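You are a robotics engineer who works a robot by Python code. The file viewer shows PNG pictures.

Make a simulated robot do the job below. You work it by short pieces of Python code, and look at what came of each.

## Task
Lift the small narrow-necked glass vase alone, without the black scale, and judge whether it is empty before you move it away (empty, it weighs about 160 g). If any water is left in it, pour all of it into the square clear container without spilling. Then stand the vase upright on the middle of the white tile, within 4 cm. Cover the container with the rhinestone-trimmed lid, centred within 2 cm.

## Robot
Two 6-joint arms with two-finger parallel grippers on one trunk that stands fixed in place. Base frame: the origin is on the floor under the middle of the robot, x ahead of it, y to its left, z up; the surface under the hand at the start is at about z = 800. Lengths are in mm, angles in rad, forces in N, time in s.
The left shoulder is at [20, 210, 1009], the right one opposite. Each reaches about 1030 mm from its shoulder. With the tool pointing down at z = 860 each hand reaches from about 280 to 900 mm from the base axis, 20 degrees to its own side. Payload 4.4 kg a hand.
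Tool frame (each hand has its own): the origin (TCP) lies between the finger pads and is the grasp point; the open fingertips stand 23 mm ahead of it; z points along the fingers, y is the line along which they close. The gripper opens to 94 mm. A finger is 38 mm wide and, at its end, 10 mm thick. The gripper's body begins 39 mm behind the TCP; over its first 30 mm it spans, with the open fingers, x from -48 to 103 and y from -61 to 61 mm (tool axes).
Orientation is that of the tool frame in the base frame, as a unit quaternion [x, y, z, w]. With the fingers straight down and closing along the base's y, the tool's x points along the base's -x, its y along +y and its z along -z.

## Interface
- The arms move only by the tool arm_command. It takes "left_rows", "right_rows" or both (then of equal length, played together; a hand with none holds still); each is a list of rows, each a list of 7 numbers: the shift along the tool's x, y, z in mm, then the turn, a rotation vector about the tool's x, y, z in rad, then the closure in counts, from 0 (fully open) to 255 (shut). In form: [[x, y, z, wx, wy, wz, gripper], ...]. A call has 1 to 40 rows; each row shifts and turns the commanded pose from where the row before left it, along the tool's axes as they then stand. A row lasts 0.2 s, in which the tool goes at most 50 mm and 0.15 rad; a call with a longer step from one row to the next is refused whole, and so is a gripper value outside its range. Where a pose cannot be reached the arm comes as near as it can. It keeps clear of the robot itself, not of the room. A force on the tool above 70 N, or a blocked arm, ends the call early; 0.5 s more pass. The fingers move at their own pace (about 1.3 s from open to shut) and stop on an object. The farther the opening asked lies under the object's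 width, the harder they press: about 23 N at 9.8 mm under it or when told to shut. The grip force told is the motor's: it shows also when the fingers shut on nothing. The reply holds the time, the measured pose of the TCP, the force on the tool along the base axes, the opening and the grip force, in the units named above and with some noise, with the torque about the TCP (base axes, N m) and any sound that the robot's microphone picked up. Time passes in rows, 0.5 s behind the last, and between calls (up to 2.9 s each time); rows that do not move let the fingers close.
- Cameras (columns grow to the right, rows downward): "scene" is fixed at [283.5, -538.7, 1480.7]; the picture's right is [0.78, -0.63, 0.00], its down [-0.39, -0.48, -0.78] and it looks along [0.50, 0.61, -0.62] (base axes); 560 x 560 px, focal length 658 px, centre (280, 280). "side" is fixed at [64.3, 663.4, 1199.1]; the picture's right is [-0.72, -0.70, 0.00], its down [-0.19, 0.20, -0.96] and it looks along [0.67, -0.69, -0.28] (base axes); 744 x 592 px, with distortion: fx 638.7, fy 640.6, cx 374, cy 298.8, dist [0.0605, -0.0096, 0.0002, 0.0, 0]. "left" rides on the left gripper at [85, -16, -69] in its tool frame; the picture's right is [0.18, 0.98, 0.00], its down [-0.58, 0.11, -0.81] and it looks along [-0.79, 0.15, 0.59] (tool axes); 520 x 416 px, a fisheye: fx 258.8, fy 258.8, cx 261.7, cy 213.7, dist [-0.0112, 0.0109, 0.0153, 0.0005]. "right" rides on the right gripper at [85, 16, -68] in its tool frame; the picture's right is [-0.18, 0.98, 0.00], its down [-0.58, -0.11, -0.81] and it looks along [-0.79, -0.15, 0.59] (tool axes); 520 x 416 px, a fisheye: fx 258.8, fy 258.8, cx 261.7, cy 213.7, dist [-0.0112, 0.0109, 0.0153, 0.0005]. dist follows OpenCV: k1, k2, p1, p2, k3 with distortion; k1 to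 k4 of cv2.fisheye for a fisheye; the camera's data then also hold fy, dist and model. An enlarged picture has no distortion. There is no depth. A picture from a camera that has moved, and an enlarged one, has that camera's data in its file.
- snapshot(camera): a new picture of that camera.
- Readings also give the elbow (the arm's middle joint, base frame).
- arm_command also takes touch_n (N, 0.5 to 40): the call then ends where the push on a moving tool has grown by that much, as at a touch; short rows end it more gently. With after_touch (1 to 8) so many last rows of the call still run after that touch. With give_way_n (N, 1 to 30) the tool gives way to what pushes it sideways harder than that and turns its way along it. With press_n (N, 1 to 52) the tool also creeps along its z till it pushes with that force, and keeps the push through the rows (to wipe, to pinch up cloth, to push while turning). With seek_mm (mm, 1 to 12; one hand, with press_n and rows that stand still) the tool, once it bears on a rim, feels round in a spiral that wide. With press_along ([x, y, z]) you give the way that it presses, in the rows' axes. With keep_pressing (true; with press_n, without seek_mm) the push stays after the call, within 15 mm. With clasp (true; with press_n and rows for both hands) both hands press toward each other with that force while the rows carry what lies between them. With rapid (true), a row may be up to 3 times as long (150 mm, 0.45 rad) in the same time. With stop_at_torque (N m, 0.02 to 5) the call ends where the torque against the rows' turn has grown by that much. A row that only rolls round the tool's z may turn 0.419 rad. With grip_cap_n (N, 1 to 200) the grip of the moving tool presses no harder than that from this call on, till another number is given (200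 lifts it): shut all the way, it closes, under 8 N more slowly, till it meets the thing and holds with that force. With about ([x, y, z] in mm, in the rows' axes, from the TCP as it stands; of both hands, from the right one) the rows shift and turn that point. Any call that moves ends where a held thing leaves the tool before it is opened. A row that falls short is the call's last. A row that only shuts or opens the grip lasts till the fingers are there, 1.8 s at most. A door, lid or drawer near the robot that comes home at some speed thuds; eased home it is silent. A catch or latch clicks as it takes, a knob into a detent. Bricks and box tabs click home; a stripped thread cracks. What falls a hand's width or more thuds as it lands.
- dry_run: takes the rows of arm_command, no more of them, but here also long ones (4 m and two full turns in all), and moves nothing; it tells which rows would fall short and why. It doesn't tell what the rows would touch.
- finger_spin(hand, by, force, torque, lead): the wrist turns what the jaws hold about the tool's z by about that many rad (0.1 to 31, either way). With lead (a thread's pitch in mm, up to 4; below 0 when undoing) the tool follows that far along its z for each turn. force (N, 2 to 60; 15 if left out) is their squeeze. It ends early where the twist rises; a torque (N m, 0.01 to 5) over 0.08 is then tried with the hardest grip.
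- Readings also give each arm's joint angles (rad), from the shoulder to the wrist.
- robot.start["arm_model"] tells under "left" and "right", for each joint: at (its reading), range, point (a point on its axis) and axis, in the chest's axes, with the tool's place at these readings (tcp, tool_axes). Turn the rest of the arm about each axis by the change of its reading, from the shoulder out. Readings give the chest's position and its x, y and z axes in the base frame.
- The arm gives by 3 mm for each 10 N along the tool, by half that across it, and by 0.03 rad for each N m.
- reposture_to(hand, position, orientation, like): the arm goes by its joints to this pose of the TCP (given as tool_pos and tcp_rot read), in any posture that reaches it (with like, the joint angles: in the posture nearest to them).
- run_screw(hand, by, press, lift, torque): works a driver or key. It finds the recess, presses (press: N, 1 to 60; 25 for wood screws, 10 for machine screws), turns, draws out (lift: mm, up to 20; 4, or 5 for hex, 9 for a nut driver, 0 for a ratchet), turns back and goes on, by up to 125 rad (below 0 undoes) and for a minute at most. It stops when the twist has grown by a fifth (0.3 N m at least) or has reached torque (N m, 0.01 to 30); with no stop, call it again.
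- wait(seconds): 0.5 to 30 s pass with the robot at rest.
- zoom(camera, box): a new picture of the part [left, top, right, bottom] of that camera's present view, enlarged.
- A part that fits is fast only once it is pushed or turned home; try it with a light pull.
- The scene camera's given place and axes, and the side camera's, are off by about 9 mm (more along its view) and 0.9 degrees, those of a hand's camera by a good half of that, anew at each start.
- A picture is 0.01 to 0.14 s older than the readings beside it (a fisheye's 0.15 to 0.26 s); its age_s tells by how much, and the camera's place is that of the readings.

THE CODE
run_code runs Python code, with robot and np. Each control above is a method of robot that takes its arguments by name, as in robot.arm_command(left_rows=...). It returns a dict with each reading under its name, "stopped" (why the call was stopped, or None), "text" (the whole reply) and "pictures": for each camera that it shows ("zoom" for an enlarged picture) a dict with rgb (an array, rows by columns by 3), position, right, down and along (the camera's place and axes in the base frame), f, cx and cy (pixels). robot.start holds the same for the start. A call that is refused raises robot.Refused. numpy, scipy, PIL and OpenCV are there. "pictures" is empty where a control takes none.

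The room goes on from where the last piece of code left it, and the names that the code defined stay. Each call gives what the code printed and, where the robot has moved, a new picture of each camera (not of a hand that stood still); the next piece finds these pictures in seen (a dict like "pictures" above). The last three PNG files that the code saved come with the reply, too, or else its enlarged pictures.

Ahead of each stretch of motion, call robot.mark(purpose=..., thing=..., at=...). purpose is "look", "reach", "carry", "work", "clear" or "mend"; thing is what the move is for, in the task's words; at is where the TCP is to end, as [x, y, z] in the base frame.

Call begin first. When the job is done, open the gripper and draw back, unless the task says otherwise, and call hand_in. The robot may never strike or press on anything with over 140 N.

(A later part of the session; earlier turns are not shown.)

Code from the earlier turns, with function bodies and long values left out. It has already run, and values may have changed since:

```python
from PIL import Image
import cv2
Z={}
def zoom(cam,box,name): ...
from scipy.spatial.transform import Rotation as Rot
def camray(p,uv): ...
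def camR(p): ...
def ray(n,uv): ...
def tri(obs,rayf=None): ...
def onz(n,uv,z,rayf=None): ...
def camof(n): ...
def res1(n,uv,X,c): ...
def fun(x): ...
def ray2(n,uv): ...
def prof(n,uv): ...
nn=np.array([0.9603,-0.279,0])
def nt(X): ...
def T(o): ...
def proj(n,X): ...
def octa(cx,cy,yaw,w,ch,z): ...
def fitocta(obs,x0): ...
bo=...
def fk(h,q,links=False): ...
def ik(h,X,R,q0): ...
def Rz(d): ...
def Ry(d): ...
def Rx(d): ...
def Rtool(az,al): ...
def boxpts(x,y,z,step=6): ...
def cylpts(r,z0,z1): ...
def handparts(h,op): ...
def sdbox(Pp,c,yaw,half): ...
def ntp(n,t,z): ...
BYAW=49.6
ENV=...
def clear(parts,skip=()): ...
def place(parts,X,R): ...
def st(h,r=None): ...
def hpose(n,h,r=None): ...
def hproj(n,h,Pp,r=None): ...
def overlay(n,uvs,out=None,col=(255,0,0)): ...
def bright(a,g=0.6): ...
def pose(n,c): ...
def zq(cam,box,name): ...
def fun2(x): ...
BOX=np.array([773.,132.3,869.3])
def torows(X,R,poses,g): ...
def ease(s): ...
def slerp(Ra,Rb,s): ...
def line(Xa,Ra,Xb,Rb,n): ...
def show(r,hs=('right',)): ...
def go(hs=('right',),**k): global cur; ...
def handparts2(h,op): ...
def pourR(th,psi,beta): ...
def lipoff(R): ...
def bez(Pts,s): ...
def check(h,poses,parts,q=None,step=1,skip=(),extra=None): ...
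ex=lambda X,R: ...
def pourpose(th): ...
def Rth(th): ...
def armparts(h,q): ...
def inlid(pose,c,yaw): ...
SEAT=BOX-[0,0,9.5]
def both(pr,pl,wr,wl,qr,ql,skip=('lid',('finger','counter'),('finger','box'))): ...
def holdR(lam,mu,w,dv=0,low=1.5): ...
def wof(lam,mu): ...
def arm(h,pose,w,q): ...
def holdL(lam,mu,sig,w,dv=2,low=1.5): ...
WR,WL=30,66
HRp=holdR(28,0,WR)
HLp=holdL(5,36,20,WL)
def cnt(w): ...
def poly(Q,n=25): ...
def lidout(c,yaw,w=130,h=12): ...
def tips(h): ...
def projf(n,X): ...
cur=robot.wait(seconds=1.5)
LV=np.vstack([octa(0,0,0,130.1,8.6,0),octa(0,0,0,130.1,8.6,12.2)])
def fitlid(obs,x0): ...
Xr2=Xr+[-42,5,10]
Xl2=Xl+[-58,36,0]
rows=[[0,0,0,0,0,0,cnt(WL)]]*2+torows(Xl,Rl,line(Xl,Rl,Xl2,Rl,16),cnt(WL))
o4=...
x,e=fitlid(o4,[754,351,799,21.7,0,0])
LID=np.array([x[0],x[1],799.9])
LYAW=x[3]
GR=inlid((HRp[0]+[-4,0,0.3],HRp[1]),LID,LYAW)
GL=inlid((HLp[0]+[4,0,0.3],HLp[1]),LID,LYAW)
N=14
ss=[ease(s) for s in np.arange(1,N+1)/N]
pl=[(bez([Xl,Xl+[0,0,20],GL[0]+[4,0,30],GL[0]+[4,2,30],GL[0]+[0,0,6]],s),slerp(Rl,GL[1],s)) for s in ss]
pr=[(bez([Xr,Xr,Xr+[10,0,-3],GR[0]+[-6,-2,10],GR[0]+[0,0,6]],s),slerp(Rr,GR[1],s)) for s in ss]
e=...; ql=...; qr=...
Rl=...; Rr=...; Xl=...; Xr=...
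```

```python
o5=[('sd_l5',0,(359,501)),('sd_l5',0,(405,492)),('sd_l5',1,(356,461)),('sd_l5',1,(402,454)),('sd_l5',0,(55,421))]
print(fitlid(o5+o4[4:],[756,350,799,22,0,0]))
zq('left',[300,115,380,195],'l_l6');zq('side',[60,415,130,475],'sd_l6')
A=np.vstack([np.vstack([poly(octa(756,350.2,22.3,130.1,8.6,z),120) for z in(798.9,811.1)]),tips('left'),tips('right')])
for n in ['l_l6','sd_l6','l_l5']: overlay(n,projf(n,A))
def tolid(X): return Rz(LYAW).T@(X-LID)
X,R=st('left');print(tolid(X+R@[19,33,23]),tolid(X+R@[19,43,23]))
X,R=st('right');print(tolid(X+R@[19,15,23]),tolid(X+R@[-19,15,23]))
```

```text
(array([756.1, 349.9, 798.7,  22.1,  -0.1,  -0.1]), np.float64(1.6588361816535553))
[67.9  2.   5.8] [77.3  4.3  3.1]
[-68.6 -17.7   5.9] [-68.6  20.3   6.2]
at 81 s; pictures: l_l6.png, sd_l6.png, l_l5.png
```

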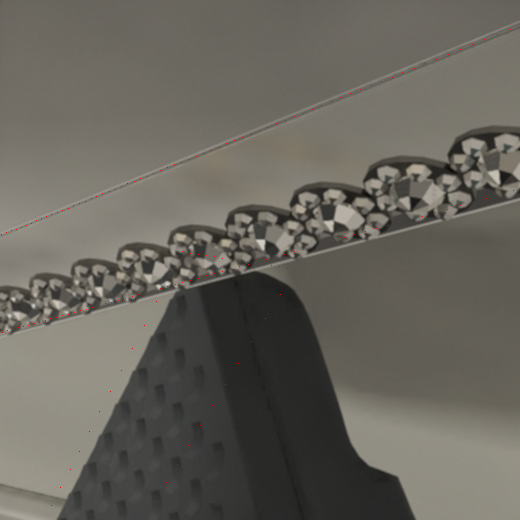

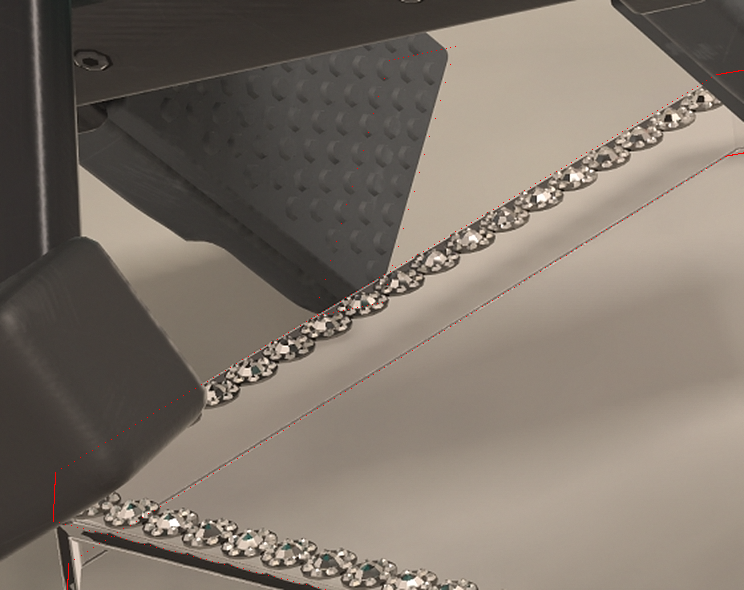

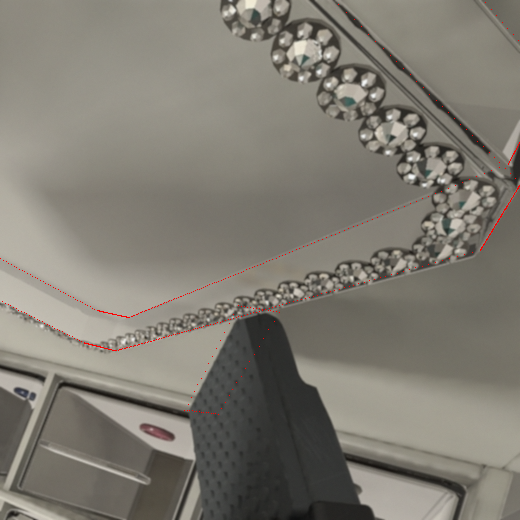

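```python
LID=np.array([756.05,350.0,799.9]);LYAW=22.2
U=Rz(LYAW)[:,0]
(Xr,Rr),(Xl,Rl)=st('right'),st('left')
go(('right','left'),right_rows=torows(Xr,Rr,line(Xr,Rr,Xr+3.3*U,Rr,3),cnt(WR)),left_rows=torows(Xl,Rl,line(Xl,Rl,Xl-2.7*U-[0,0,1.4],Rl,3),cnt(WL)))
(Xr,Rr),(Xl,Rl)=st('right'),st('left')
MID=LID+[0,0,6]
go(('right','left'),right_rows=[[0,0,0,0,0,0,cnt(WR)]]*8,left_rows=[[0,0,0,0,0,0,cnt(WL)]]*8,clasp=True,press_n=8,about=(Rr.T@(MID-Xr)).tolist())
cur=robot.wait(seconds=1);show(cur,('right','left'))
X,R=st('left');print(tolid(X+R@[19,cur['left_opening']/2,23]))
X,R=st('right');print(tolid(X+R@[19,cur['right_opening']/2,23]),tolid(X+R@[-19,cur['right_opening']/2,23]))
zq('side',[50,380,240,510],'sd_l5');zq('right',[190,40,390,240],'r_l5');zq('left',[220,50,420,250],'l_l5')
```

```text
t 82.1 stopped None
left_tool_pos: [798.0, 360.7, 842.5]
left_tcp_rot: [0.396, 0.864, -0.244, 0.194]
left_force: [0.1, 0.9, -0.4]
left_ft_torque: [-0.01, 0.03, -0.04]
left_opening: 66.1
left_grip_force: 0.0
left_joint angles: [0.23, 1.1, 0.0, 0.829, 0.321, 1.148, -1.239]
right_tool_pos: [695.6, 327.1, 833.0]
right_tcp_rot: [0.805, -0.541, 0.133, -0.203]
right_force: [0.1, 0.1, -0.3]
right_ft_torque: [0.01, 0.01, -0.01]
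right_opening: 30.1
right_grip_force: 0.1
right_joint angles: [-0.723, 1.367, 0.0, 1.152, -0.871, 0.529, -0.569]
left joints allow a turn about the tool's z of: [1.745, -4.189]
right joints allow a turn about the tool's z of: [3.491, -2.443]
t 83.8 stopped None
left_tool_pos: [797.4, 360.5, 841.7]
left_tcp_rot: [0.397, 0.863, -0.24, 0.199]
left_force: [5.6, 2.5, -0.8]
left_mean force: [5.43, 2.19, -0.57]
left_ft_torque: [0.13, -0.22, -0.07]
left_opening: 67.2
left_grip_force: 3.9
left_joint angles: [0.23, 1.089, 0.0, 0.852, 0.323, 1.127, -1.248]
right_tool_pos: [697.2, 327.5, 834.6]
right_tcp_rot: [0.805, -0.542, 0.131, -0.201]
right_force: [-6.1, -2.4, 1.5]
right_mean force: [-5.68, -2.12, 0.64]
right_ft_torque: [-0.05, 0.23, 0.04]
right_opening: 31.7
right_grip_force: 2.9
right_joint angles: [-0.723, 1.374, 0.0, 1.129, -0.838, 0.545, -0.606]
left joints allow a turn about the tool's z of: [1.745, -4.189]
right joints allow a turn about the tool's z of: [3.491, -2.443]
t 84.8 stopped None
left_tool_pos: [797.4, 360.5, 841.7]
left_tcp_rot: [0.397, 0.863, -0.24, 0.199]
left_force: [7.0, 2.1, 0.4]
left_mean force: [6.68, 2.6, -0.21]
left_ft_torque: [0.12, -0.23, -0.05]
left_opening: 67.2
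left_grip_force: 3.4
left_joint angles: [0.23, 1.089, 0.0, 0.852, 0.323, 1.127, -1.25]
right_tool_pos: [697.2, 327.4, 834.6]
right_tcp_rot: [0.805, -0.542, 0.131, -0.201]
right_force: [-7.2, -1.1, 1.4]
right_mean force: [-7.03, -2.1, 0.92]
right_ft_torque: [-0.02, 0.19, 0.04]
right_opening: 31.7
right_grip_force: 2.9
right_joint angles: [-0.723, 1.374, 0.0, 1.129, -0.838, 0.545, -0.606]
[65.6  3.1  4.5]
[-66.3 -17.5   6.8] [-66.3  20.5   7.1]
at 85 s; pictures: scene, right, left, side, sd_l5.png, r_l5.png, l_l5.png
```

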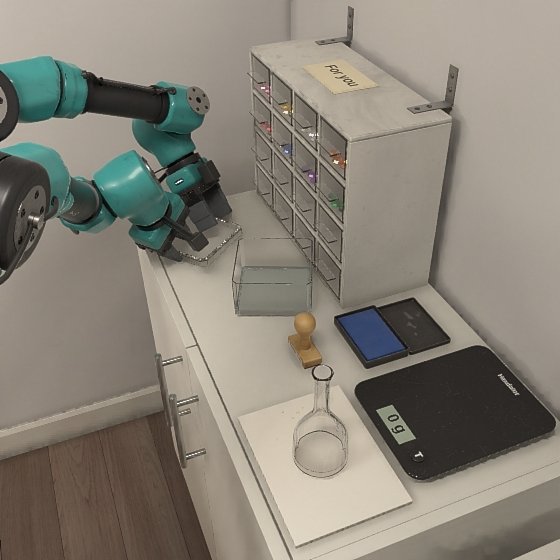

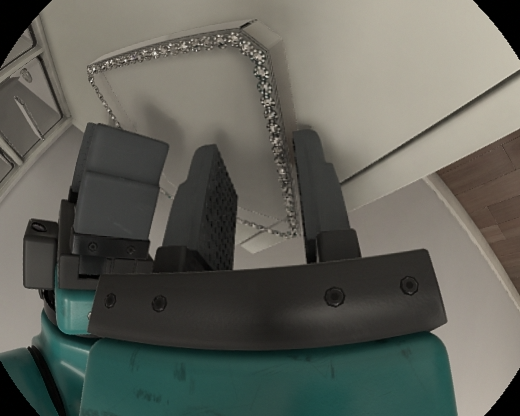

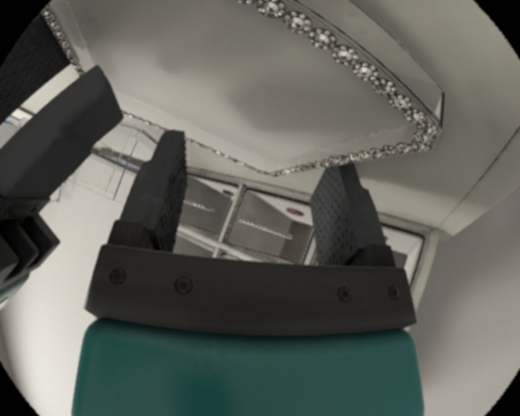

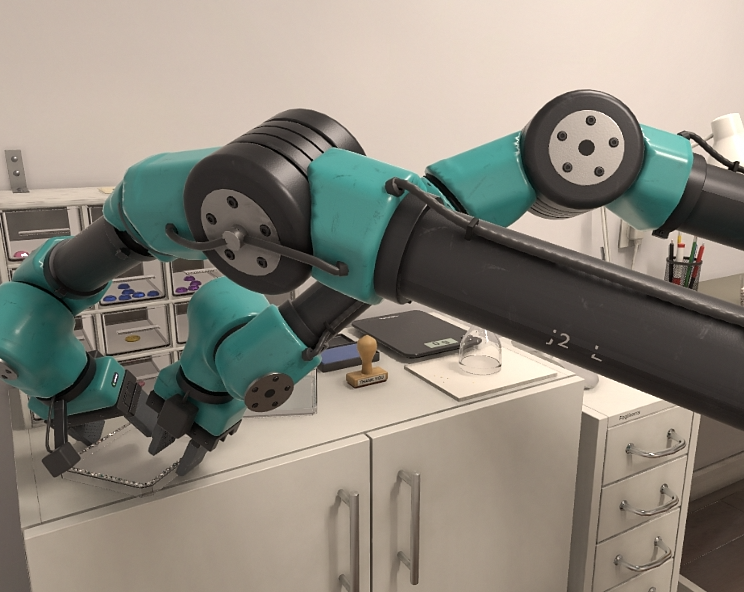

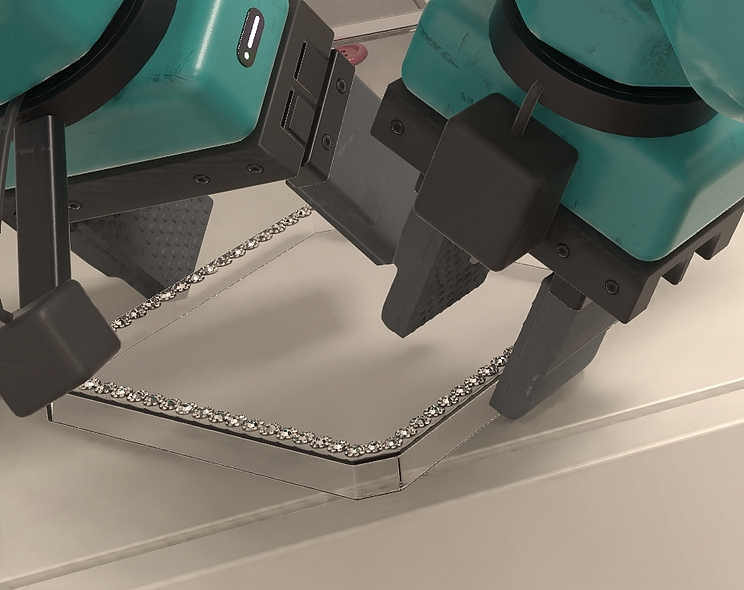

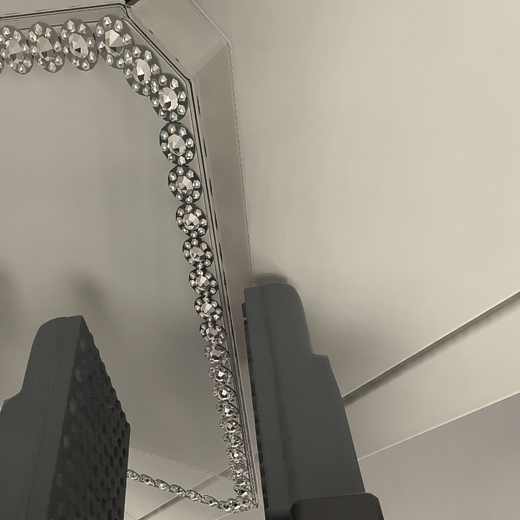

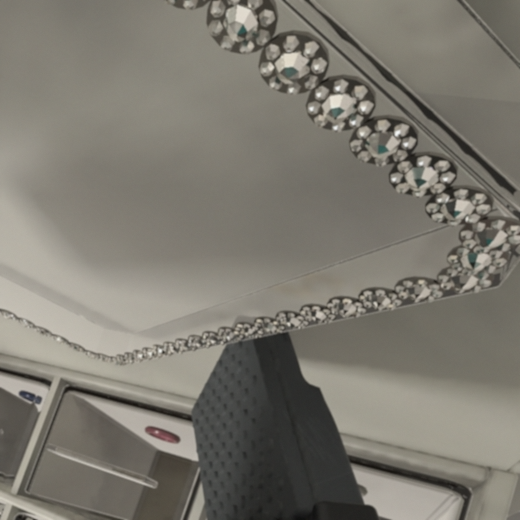

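```python
(Xr,Rr),(Xl,Rl)=st('right'),st('left')
LID=LID+0.6*U
HRm=(tolid(Xr),Rz(LYAW).T@Rr);HLm=(tolid(Xl),Rz(LYAW).T@Rl)
c1=LID+[-2,-2,25];y1=LYAW+3
def carrypath(c1,y1,c2,y2,N):
    return [(bez([c1,c1+[-3,-3,55],c1+[-5,-25,72],c2+[-25,110,14],c2+[-18,15,6],c2],ease(s)),y1+(y2-y1)*ease(min(1,s/0.9))) for s in np.arange(1,N+1)/N]
c2=BOX+[0,0,8]-3*nn
qr,ql=np.array(cur['right_joint angles']),np.array(cur['left_joint angles'])
for c,y in [(c1,y1)]+carrypath(c1,y1,c2,BYAW,32)[1::2]:
    qr,ql,e,ca,cb,dm=both(inlid(HRm,c,y),inlid(HLm,c,y),WR,WL,qr,ql,skip=('lid',))
    print(c,round(y),np.degrees(qr[3:]).round(),np.degrees(ql[3:]).round(),ca,cb,dm[0],clear({'lid':lidout(c,y,h=14)},('lid',))[:2])
def clasprows(c0,R0,path):
    (Xr,Rr),(Xl,Rl)=st('right'),st('left');m0=c0+R0@[0,0,6];out=[]
    for Rh,w in((Rr,WR),(Rl,WL)):
        out.append(torows(m0,Rh,[(c+R@[0,0,6],R@R0.T@Rh) for c,R in path],cnt(w)))
    return dict(right_rows=out[0],left_rows=out[1],about=(Rr.T@(m0-Xr)).tolist())
def lidfrom():
    o=[]
    for h,(p,Rm) in(('right',HRm),('left',HLm)):
        X,R=st(h);RL=R@Rm.T;o.append(np.r_[X-RL@p,Rot.from_matrix(RL).as_euler('ZYX',degrees=True)])
    return np.array(o)
robot.mark(purpose='carry',thing='rhinestone-trimmed lid',at=inlid(HRm,SEAT,BYAW)[0].tolist())
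go(('right','left'),**clasprows(LID,Rz(LYAW),line(LID,Rz(LYAW),c1,Rz(y1),9)),clasp=True,press_n=8)
print(lidfrom(),c1,y1)
zq('side',[50,360,240,500],'sd_l5');zq('right',[190,40,390,240],'r_l5');zq('left',[220,50,420,250],'l_l5')
```

```text
[754.6 348.2 824.9] 25 [ 67. -45.  31. -40.] [ 52.  19.  63. -69.] (26.5, 'finger', 'counter') (26.0, 'finger', 'counter') (24.1, 'finger', 'finger') [(23.9, 'lid', 'counter'), (57.1, 'lid', 'box')]
[754.4 348.  827.9] 26 [ 67. -45.  31. -41.] [ 52.  19.  63. -68.] (29.5, 'finger', 'counter') (29.0, 'finger', 'counter') (24.1, 'finger', 'finger') [(26.9, 'lid', 'counter'), (56.7, 'lid', 'box')]
[754.  347.2 836. ] 26 [ 67. -43.  31. -43.] [ 53.  19.  62. -67.] (37.6, 'finger', 'counter') (37.1, 'finger', 'counter') (24.1, 'finger', 'finger') [(35.0, 'lid', 'counter'), (55.4, 'lid', 'box')]
[753.3 344.9 847.2] 28 [ 67. -42.  31. -46.] [ 54.  19.  61. -66.] (48.7, 'finger', 'counter') (48.3, 'finger', 'counter') (24.1, 'finger', 'finger') [(46.2, 'lid', 'counter'), (52.5, 'lid', 'box')]
[752.4 340.  859.2] 30 [ 68. -40.  31. -49.] [ 56.  19.  60. -64.] (60.8, 'finger', 'counter') (60.3, 'finger', 'counter') (24.1, 'finger', 'finger') [(47.0, 'lid', 'box'), (58.2, 'lid', 'counter')]
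[751.5 330.8 870.2] 32 [ 70. -38.  30. -53.] [ 58.  19.  57. -62.] (71.8, 'finger', 'counter') (71.3, 'finger', 'counter') (24.1, 'finger', 'finger') [(37.8, 'lid', 'box'), (64.1, 'lid', 'handles')]
[750.5 316.1 878.9] 34 [ 73. -36.  29. -58.] [ 61.  19.  54. -59.] (77.3, 'finger', 'box') (71.6, 'finger', 'handles') (24.1, 'finger', 'finger') [(26.0, 'lid', 'box'), (60.1, 'lid', 'handles')]
[749.8 295.3 884.7] 37 [ 76. -34.  27. -63.] [ 65.  19.  51. -56.] (63.6, 'finger', 'box') (66.4, 'finger', 'handles') (24.1, 'finger', 'finger') [(16.5, 'lid', 'box'), (53.5, 'lid', 'handles')]
[749.7 269.1 887.5] 39 [ 79. -33.  25. -68.] [ 68.  18.  46. -52.] (46.1, 'finger', 'box') (56.1, 'finger', 'box') (24.1, 'finger', 'finger') [(18.2, 'lid', 'box'), (46.7, 'lid', 'handles')]
[750.4 239.5 887.9] 42 [ 82. -30.  24. -75.] [ 71.  18.  42. -48.] (27.9, 'finger', 'box') (42.7, 'finger', 'box') (24.1, 'finger', 'finger') [(18.6, 'lid', 'box'), (39.4, 'lid', 'handles')]
[752.2 209.6 886.7] 44 [ 84. -27.  23. -82.] [ 73.  17.  38. -44.] (20.0, 'finger', 'box') (39.3, 'finger', 'box') (24.1, 'finger', 'finger') [(17.4, 'lid', 'box'), (29.8, 'lid', 'handles')]
[755.  182.5 884.6] 46 [ 85. -23.  22. -89.] [ 75.  15.  35. -39.] (18.0, 'finger', 'box') (35.9, 'finger', 'box') (24.1, 'finger', 'finger') [(15.3, 'lid', 'box'), (23.2, 'lid', 'handles')]
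[758.7 160.9 882.3] 48 [ 85. -19.  23. -96.] [ 75.  14.  32. -36.] (15.6, 'finger', 'box') (23.7, 'finger', 'box') (24.1, 'finger', 'finger') [(13.0, 'lid', 'box'), (20.1, 'lid', 'handles')]
[762.7 146.1 880.2] 49 [  85.  -16.   23. -101.] [ 76.  13.  31. -33.] (16.8, 'finger', 'box') (17.1, 'finger', 'box') (24.1, 'finger', 'finger') [(10.9, 'lid', 'box'), (14.6, 'lid', 'cab')]
[766.5 137.8 878.6] 50 [  84.  -15.   24. -104.] [ 75.  12.  30. -31.] (17.1, 'finger', 'box') (14.3, 'finger', 'box') (24.1, 'finger', 'finger') [(9.0, 'lid', 'cab'), (9.3, 'lid', 'box')]
[769.1 134.1 877.6] 50 [  84.  -14.   24. -105.] [ 75.  12.  30. -30.] (16.7, 'finger', 'box') (13.2, 'finger', 'box') (24.1, 'finger', 'finger') [(5.4, 'lid', 'cab'), (8.3, 'lid', 'box')]
[770.1 133.1 877.3] 50 [  84.  -14.   24. -105.] [ 74.  12.  30. -30.] (16.4, 'finger', 'box') (12.8, 'finger', 'box') (24.1, 'finger', 'finger') [(4.2, 'lid', 'cab'), (8.0, 'lid', 'box')]
t 87.0 stopped None
left_tool_pos: [794.1, 359.5, 867.7]
left_tcp_rot: [0.374, 0.874, -0.233, 0.204]
left_force: [7.2, 3.7, -0.5]
left_ft_torque: [0.1, -0.24, -0.09]
left_opening: 67.3
left_grip_force: 3.7
left_joint angles: [0.22, 1.033, 0.0, 0.908, 0.325, 1.093, -1.196]
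right_tool_pos: [697.9, 325.4, 858.8]
right_tcp_rot: [0.819, -0.522, 0.126, -0.203]
right_force: [-7.3, -3.0, -0.5]
right_ft_torque: [-0.1, 0.21, 0.02]
right_opening: 31.7
right_grip_force: 3.4
right_joint angles: [-0.728, 1.33, 0.0, 1.148, -0.78, 0.545, -0.703]
left joints allow a turn about the tool's z of: [1.745, -4.189]
right joints allow a turn about the tool's z of: [3.665, -2.269]
[[756.  351.1 824.   25.1   0.1  -0.1]
 [753.9 347.2 825.9  25.3  -0.    0.3]] [754.6 348.2 824.9] 25.2
at 87 s; pictures: scene, right, left, side, sd_l5.png, r_l5.png, l_l5.png
```

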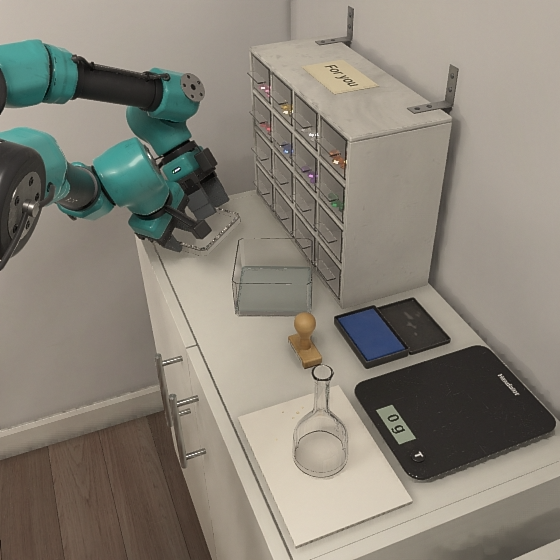

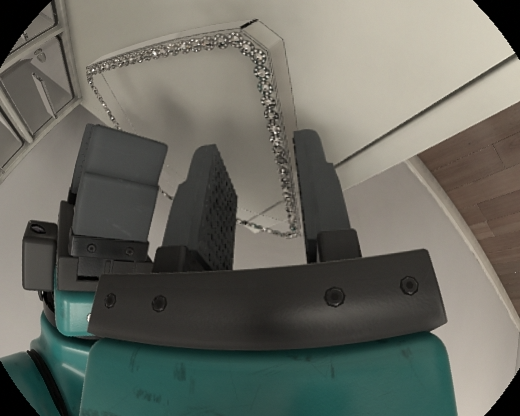

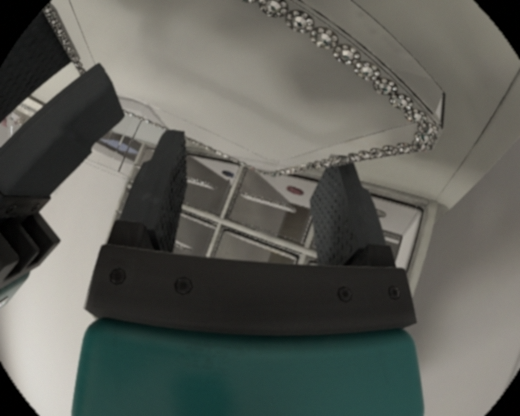

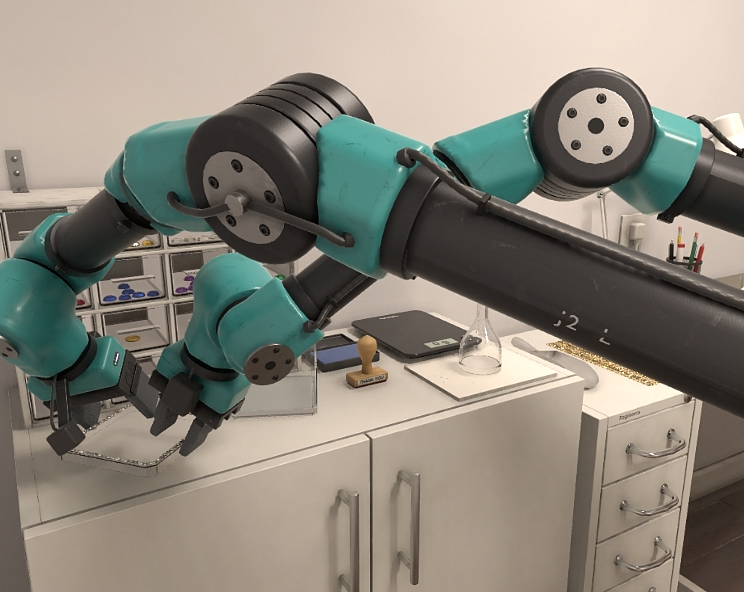

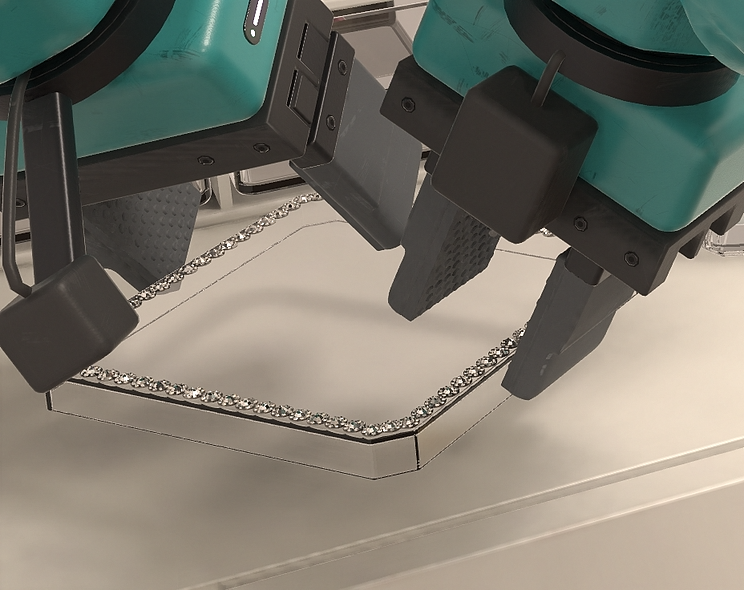

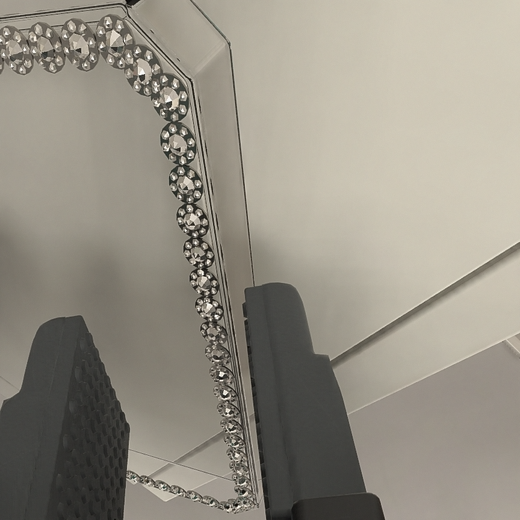

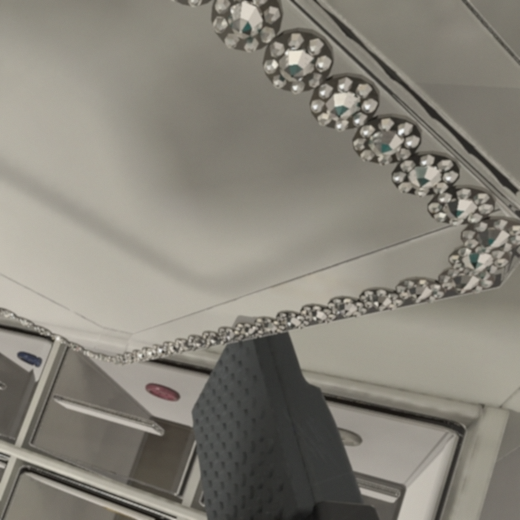

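```python
qc={'left':[0.23,1.089,0,0.852,0.323,1.127,-1.249],'right':[-0.723,1.374,0,1.129,-0.838,0.545,-0.606]}
qu={'left':[0.23,1.1,0,0.829,0.321,1.148,-1.239],'right':[-0.723,1.367,0,1.152,-0.871,0.529,-0.569]}
ru={'left':[0.396,0.864,-0.244,0.194],'right':[0.805,-0.541,0.133,-0.203]}
HF={h:(tolid(fk(h,qc[h])[0]),Rz(LYAW).T@fk(h,qc[h])[1]) for h in qc}
def lidfk():
    o=[]
    for h in('right','left'):
        X,R=fk(h,cur[h+'_joint angles']);RL=R@HF[h][1].T;o.append(np.r_[X-RL@HF[h][0],Rot.from_matrix(RL).as_euler('ZYX',degrees=True)])
    return np.array(o)
print(lidfk())
RC={}
for h in qu:
    a=Rot.from_quat(ru[h]).as_matrix();b=fk(h,qu[h])[1];print(np.degrees(Rot.from_matrix(a@b.T).as_rotvec()))
    RC[h]=Rz(3)@slerp(a,b,0.5)
def clasprows(c0,R0,path):
    Xr,Rr=st('right');m0=c0+R0@[0,0,6];out=[]
    for h,w in(('right',WR),('left',WL)):
        out.append(torows(m0,RC[h],[(c+R@[0,0,6],R@R0.T@RC[h]) for c,R in path],cnt(w)))
    return dict(right_rows=out[0],left_rows=out[1],about=(HRm[1].T@(np.array([0,0,6])-HRm[0])).tolist())
assert np.abs(lidfk()[:,:3]-c1).max()<2
c2=BOX+[0,0,9]-5*nn
path=[(c,Rz(y)) for c,y in carrypath(c1,y1,c2,BYAW,36)]
(Xr,Rr),(Xl,Rl)=st('right'),st('left')
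d=robot.dry_run(right_rows=torows(Xr,Rr,[(c+R@HRm[0],R@HRm[1]) for c,R in path],cnt(WR)),left_rows=torows(Xl,Rl,[(c+R@HLm[0],R@HLm[1]) for c,R in path],cnt(WL)))['text'];print(d)
assert 'every row' in d
go(('right','left'),**clasprows(c1,Rz(y1),path),clasp=True,press_n=8)
for h in RC: RC[h]=Rz(BYAW-y1)@RC[h]
print(lidfrom(),lidfk(),c2)
zq('side',[205,310,345,420],'sd_f');zq('scene',[215,210,335,330],'sc_f')
```

```text
[[754.2 349.4 825.1  25.   -0.    0.1]
 [754.2 348.6 825.7  25.3   0.1   0. ]]
[-0.1  0.1 -0.1]
[-0.   0.   0.1]
every row is in reach
t 94.5 stopped None
left_tool_pos: [800.6, 159.7, 919.9]
left_tcp_rot: [0.181, 0.933, -0.186, 0.249]
left_force: [5.5, 6.0, -0.9]
left_ft_torque: [0.22, -0.2, -0.12]
left_opening: 67.3
left_grip_force: 3.8
left_joint angles: [-0.087, 0.901, 0.0, 1.304, 0.201, 0.524, -0.524]
right_tool_pos: [726.8, 86.3, 912.1]
right_tcp_rot: [0.91, -0.339, 0.08, -0.225]
right_force: [-4.9, -5.7, -0.7]
right_ft_torque: [-0.16, 0.13, 0.01]
right_opening: 31.8
right_grip_force: 3.7
right_joint angles: [-0.45, 0.984, 0.0, 1.464, -0.255, 0.419, -1.813]
left joints allow a turn about the tool's z of: [2.443, -3.491]
right joints allow a turn about the tool's z of: [4.712, -1.222]
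[[769.3 133.6 877.2  49.2   0.1  -0. ]
 [769.  131.8 878.2  49.6   0.1   0.1]] [[768.7 132.8 879.2  49.1   0.    0.2]
 [768.8 132.6 878.3  49.5   0.2  -0. ]] [768.2 133.7 878.3]
at 95 s; pictures: scene, right, left, side, sd_f.png, sc_f.png
```

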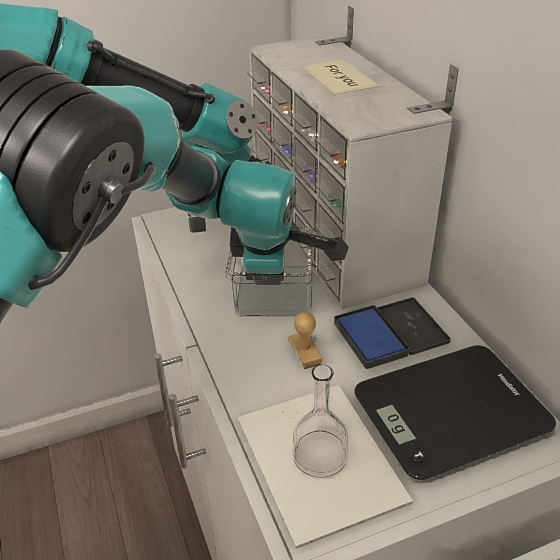

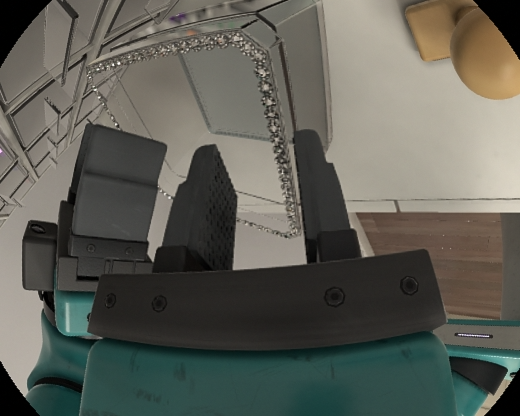

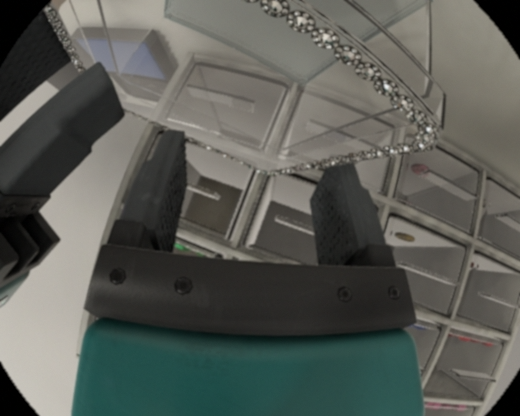

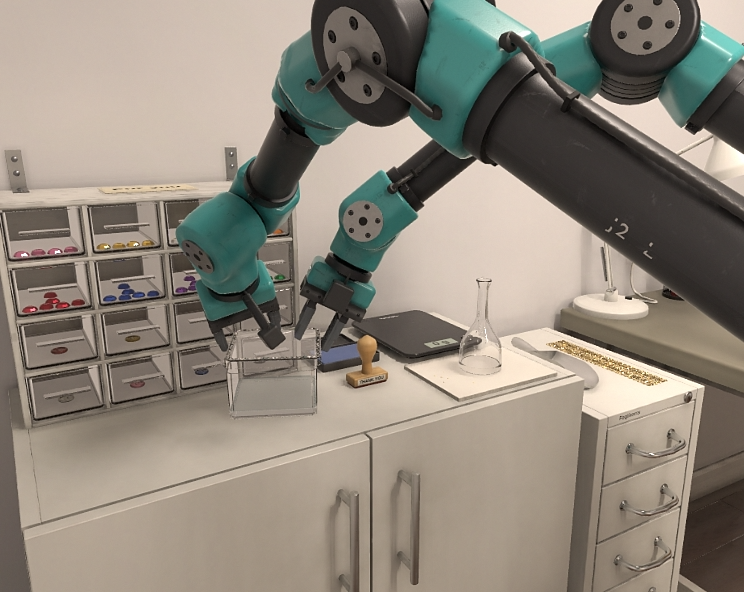

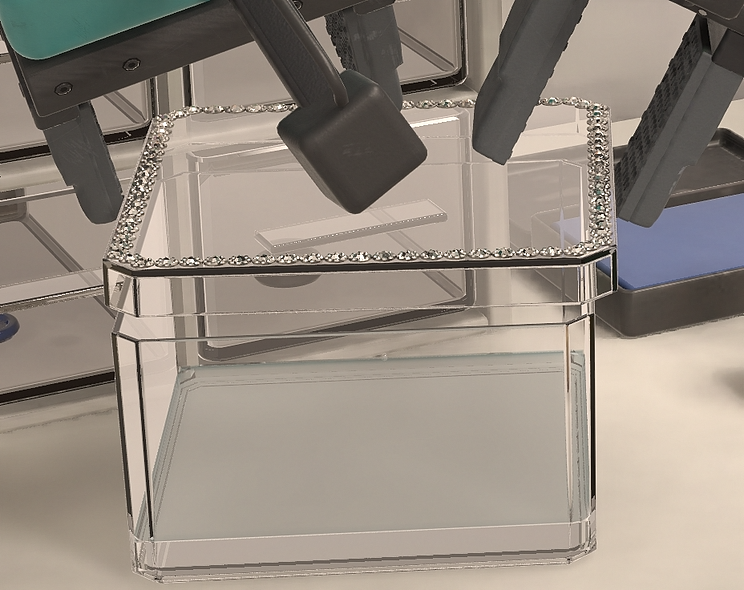

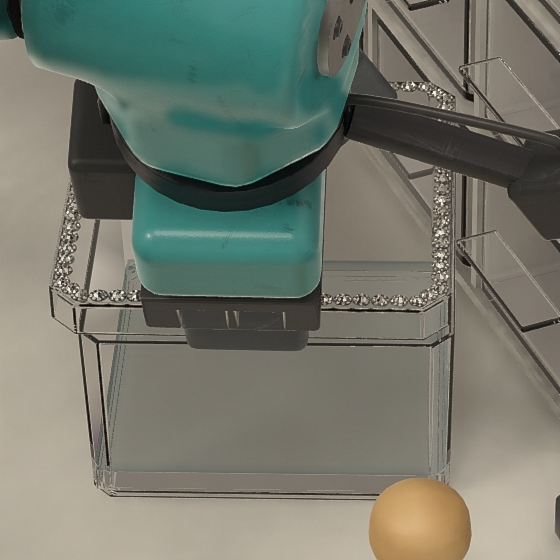

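```python
def crops(n,boxes,k,out):
    ims=[]
    for (x,y,w,h) in boxes:
        im=cv2.resize(Z[n]['rgb'][y:y+h,x:x+w],None,fx=k,fy=k,interpolation=cv2.INTER_CUBIC);ims.append(im)
    Image.fromarray(np.hstack(ims)).save(out)
of=[('sd_f',0,(106,304)),('sd_f',0,(134,315)),('sd_f',0,(582,303)),('sd_f',0,(617,289)),('sd_f',1,(103,262)),('sd_f',1,(131,272)),('sd_f',1,(581,261)),('sd_f',1,(617,248)),
('sc_f',0,(52,317)),('sc_f',0,(76,333)),('sc_f',1,(49,288)),('sc_f',1,(73,304)),('sc_f',0,(426,337)),('sc_f',1,(425,308)),('sc_f',1,(455,97)),('sc_f',1,(432,84))]
xl,e=fitlid(of,[768,133,878,49.6,0,0]);print(xl,e)
ob=[('sd_f',1,(112,333)),('sd_f',1,(137,341)),('sd_f',1,(567,324)),('sd_f',1,(594,313)),('sd_f',1,(563,160)),('sd_f',0,(133,572)),('sd_f',0,(159,583)),('sd_f',0,(569,562)),('sd_f',0,(596,549)),
('sc_f',1,(79,331)),('sc_f',1,(97,343)),('sc_f',1,(434,346)),('sc_f',1,(454,336)),('sc_f',0,(94,485)),('sc_f',0,(111,497))]
xb,e=fitocta(ob+[b for b in bo if b[0]=='sc_box'],[773,132,49.6,122,7,801,870]);print(xb,e)
def draw(n,box,k,xl,xb,out):
    x,y,w,h=box;im=cv2.resize(Z[n]['rgb'][y:y+h,x:x+w],None,fx=k,fy=k,interpolation=cv2.INTER_CUBIC)
    V=LV@Rot.from_euler('ZYX',xl[3:],degrees=True).as_matrix().T+xl[:3]
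    for Q,col in((V,(255,0,0)),(octa(*xb[:5],xb[6]),(0,0,255))):
        for u in proj(n,Q): cv2.circle(im,(int((u[0]-x+.5)*k),int((u[1]-y+.5)*k)),2,col,-1)
    return im
Image.fromarray(np.hstack([draw('sd_f',(90,230,110,130),5,xl,xb,0),draw('sd_f',(530,220,110,130),5,xl,xb,0)])).save('c1.png')
Image.fromarray(np.hstack([draw('sc_f',(35,260,100,100),5,xl,xb,0),draw('sc_f',(380,260,100,100),5,xl,xb,0),draw('sc_f',(380,70,100,100),5,xl,xb,0)])).save('c2.png')
zq('right',[200,0,320,100],'r_f')
```

```text
[768.4 132.5 877.9  49.1  -0.3  -0.2] 2.078972732144848
[773.5 132.3  49.7 122.8   6.7 801.1 868.8] 5.916929198036826
at 95 s; pictures: c1.png, c2.png, r_f.png
```

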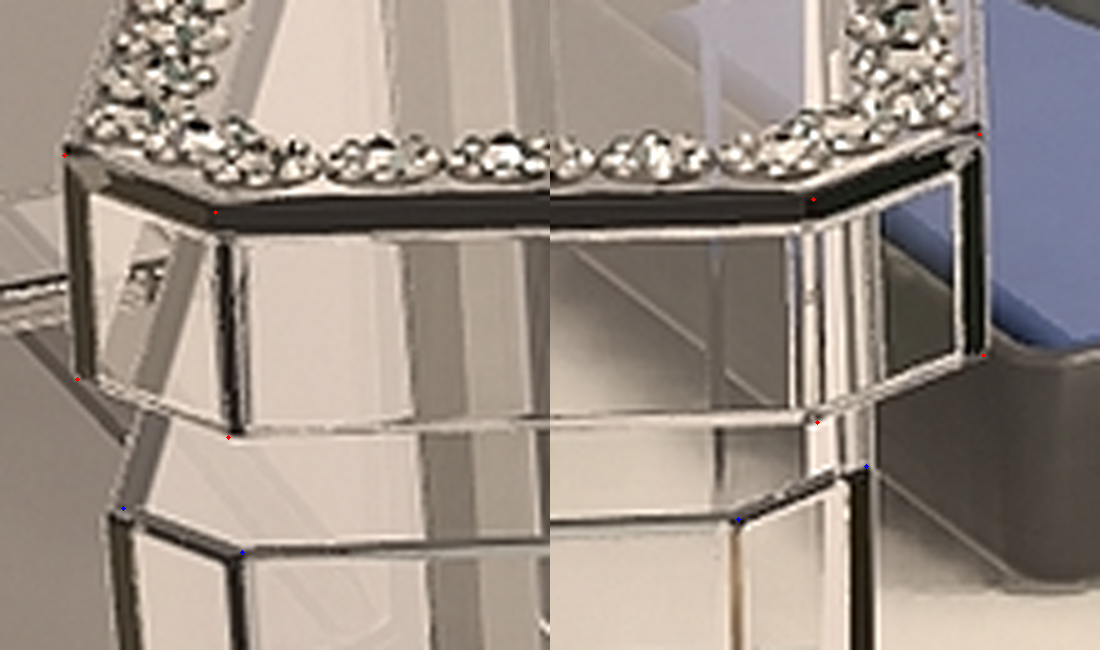

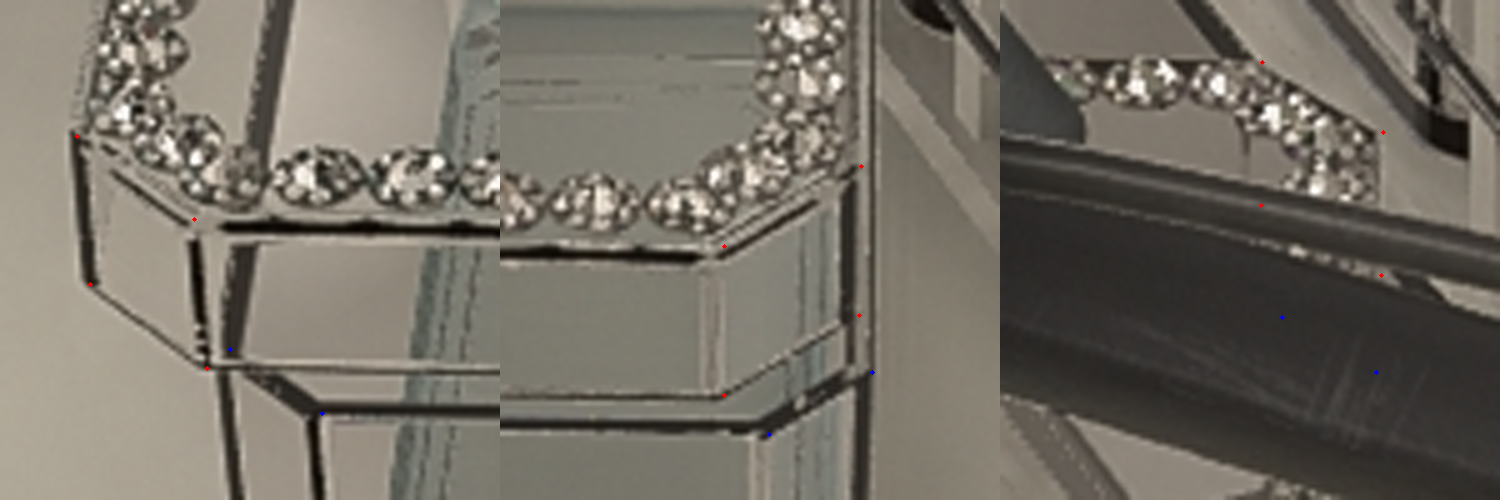

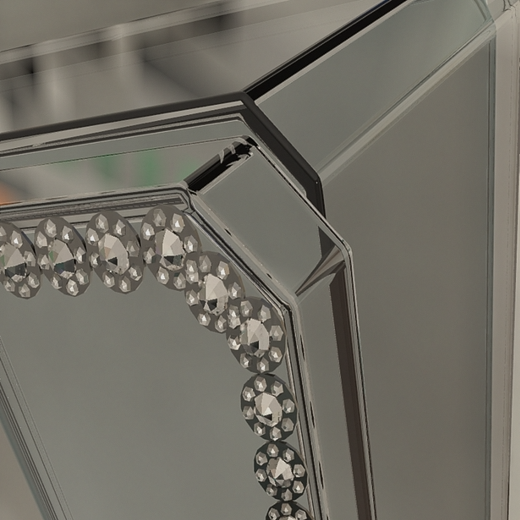

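```python
ca=xl[:3].copy();Ra=Rz(49.1);cb=np.array([773.2,132.5,871.5]);Rb=Rz(49.65)
go(('right','left'),**clasprows(ca,Ra,line(ca,Ra,cb,Rb,6)),clasp=True,press_n=8)
for h in RC: RC[h]=Rb@Ra.T@RC[h]
print(lidfk())
zq('side',[205,310,345,420],'sd_f');zq('scene',[215,210,335,330],'sc_f')
xt=np.r_[cb,49.65,0,0];xb[:4]=[773.2,132.5,49.65,123.8]
Image.fromarray(np.hstack([draw('sd_f',(90,250,110,110),5,xt,xb,0),draw('sd_f',(530,240,110,110),5,xt,xb,0)])).save('c1.png')
Image.fromarray(np.hstack([draw('sc_f',(45,270,100,100),5,xt,xb,0),draw('sc_f',(390,270,100,100),5,xt,xb,0),draw('sc_f',(390,70,100,100),5,xt,xb,0)])).save('c2.png')
zq('right',[200,0,320,100],'r_f')
```

```text
t 95.9 stopped None
left_tool_pos: [804.6, 160.0, 913.0]
left_tcp_rot: [0.178, 0.933, -0.186, 0.251]
left_force: [5.4, 5.3, -0.4]
left_ft_torque: [0.22, -0.19, -0.08]
left_opening: 67.3
left_grip_force: 3.8
left_joint angles: [-0.084, 0.916, 0.0, 1.29, 0.199, 0.517, -0.52]
right_tool_pos: [732.5, 87.0, 905.6]
right_tcp_rot: [0.912, -0.334, 0.077, -0.225]
right_force: [-5.6, -5.0, -0.1]
right_ft_torque: [-0.11, 0.16, 0.02]
right_opening: 31.8
right_grip_force: 3.7
right_joint angles: [-0.442, 1.004, 0.0, 1.436, -0.232, 0.431, -1.852]
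left joints allow a turn about the tool's z of: [2.443, -3.491]
right joints allow a turn about the tool's z of: [4.887, -1.047]
[[773.5 132.8 870.9  49.8   0.2   0.3]
 [773.8 132.6 872.   50.    0.1  -0.2]]
at 96 s; pictures: scene, right, left, side, c1.png, c2.png, r_f.png
```

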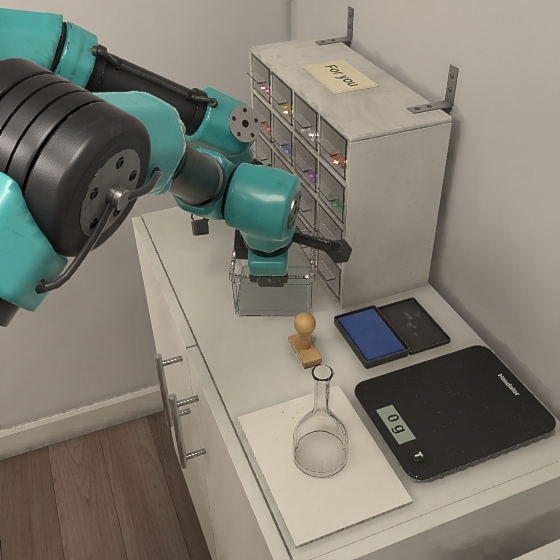

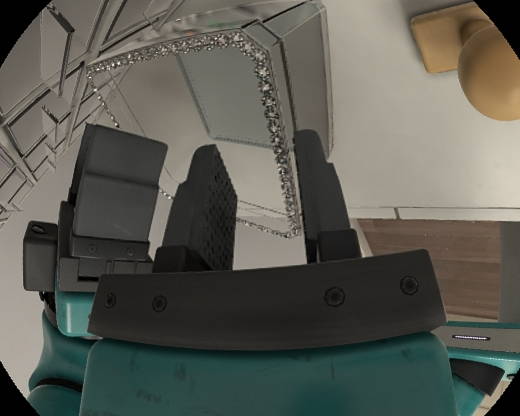

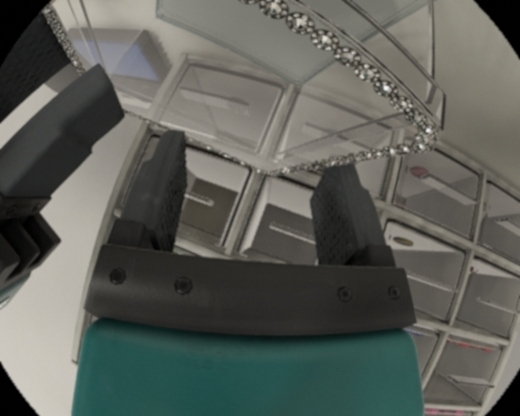

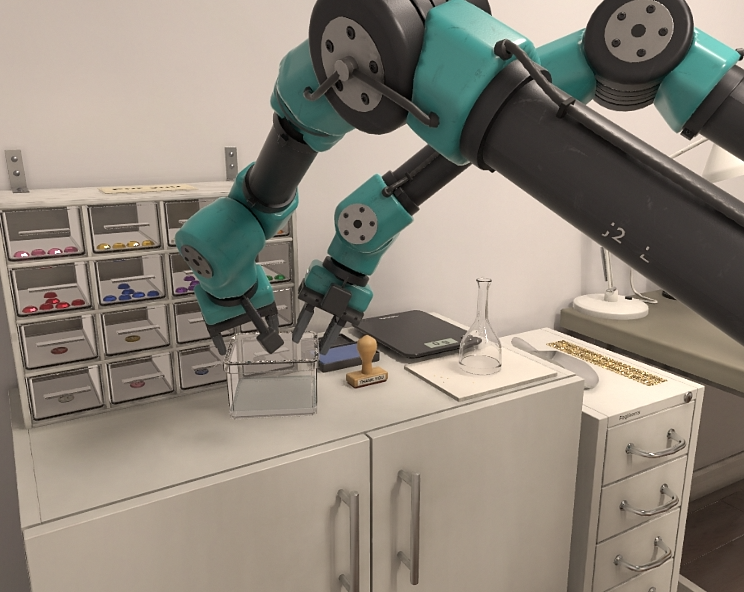

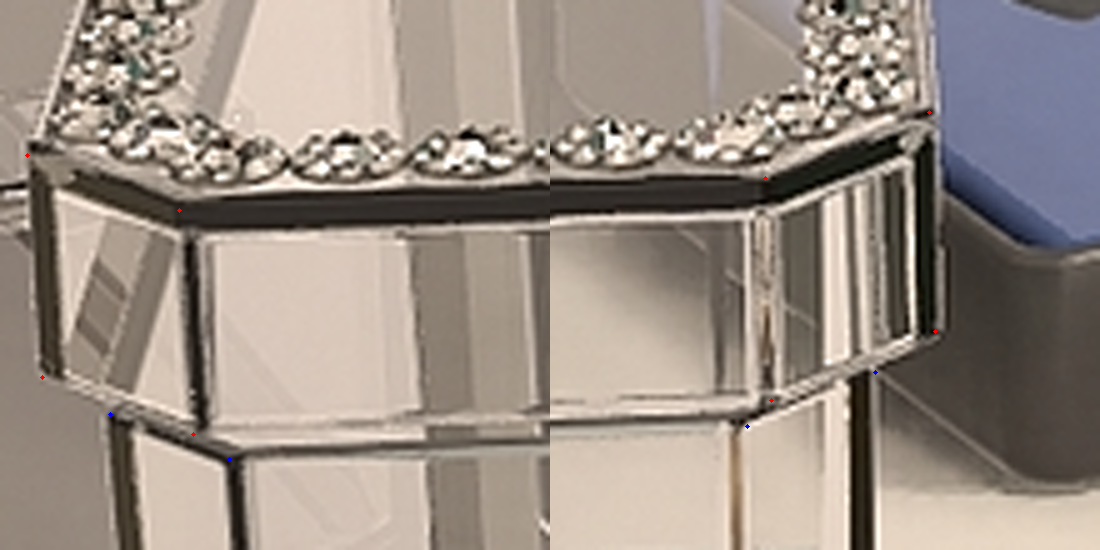

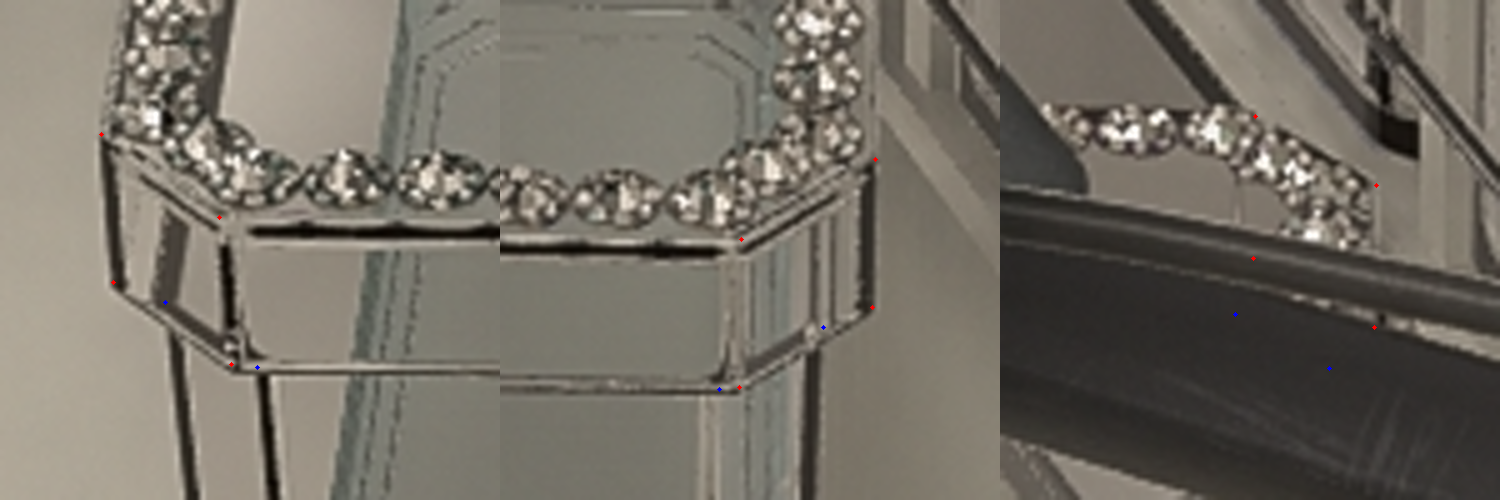

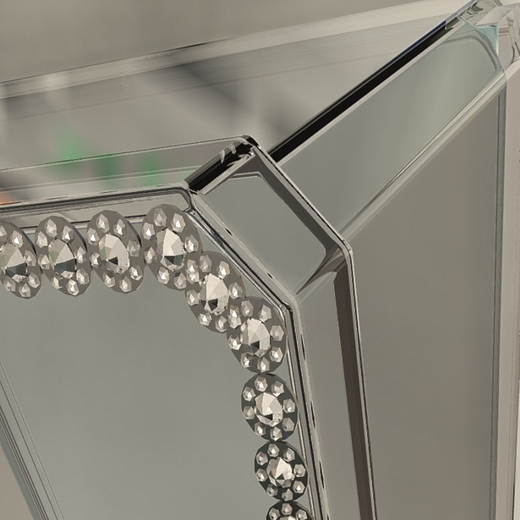

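```python
def lower(d,n,still=3):
    p=line(cb,Rb,cb-[0,0,d],Rb,n);p+=[p[-1]]*still
    global cur
    cur=robot.arm_command(**clasprows(cb,Rb,p),clasp=True,press_n=8)
    fl=np.array(cur.get('left_mean force',cur['left_force']));fr=np.array(cur.get('right_mean force',cur['right_force']))
    print(d,cur['stopped'],fl,fr,lidfk()[:,:4].ravel());return (fl+fr)[2]
f=lower(5,5,2)
if f<1.5:
    f=lower(7.8,8,4)
show(cur,('right','left'))
zq('side',[205,310,345,420],'sd_f');zq('scene',[215,210,335,330],'sc_f');zq('right',[200,0,320,100],'r_f')
```

```text
5 None [ 5.5  6.5 -0. ] [-5.2 -6.   0.2] [773.7 133.  866.9  49.8 773.4 132.  866.6  50. ]
7.8 None [ 5.9  6.  -0.4] [-5.3 -6.1  1.2] [774.2 132.6 859.7  49.7 773.9 131.4 859.   49.9]
t 100.1 stopped None
left_tool_pos: [805.2, 160.1, 900.5]
left_tcp_rot: [0.179, 0.933, -0.185, 0.251]
left_force: [6.0, 6.0, 0.6]
left_mean force: [5.94, 6.02, -0.36]
left_ft_torque: [0.24, -0.22, -0.1]
left_opening: 67.8
left_grip_force: 4.2
left_joint angles: [-0.079, 0.932, 0.0, 1.292, 0.211, 0.499, -0.539]
right_tool_pos: [733.4, 85.8, 894.8]
right_tcp_rot: [0.912, -0.334, 0.078, -0.225]
right_force: [-5.4, -6.2, 1.4]
right_mean force: [-5.29, -6.13, 1.23]
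right_ft_torque: [-0.18, 0.13, 0.02]
right_opening: 31.7
right_grip_force: 3.5
right_joint angles: [-0.436, 1.018, 0.0, 1.44, -0.237, 0.41, -1.85]
left joints allow a turn about the tool's z of: [2.443, -3.491]
right joints allow a turn about the tool's z of: [4.887, -1.047]
at 100 s; pictures: scene, right, left, side, sd_f.png, sc_f.png, r_f.png
```

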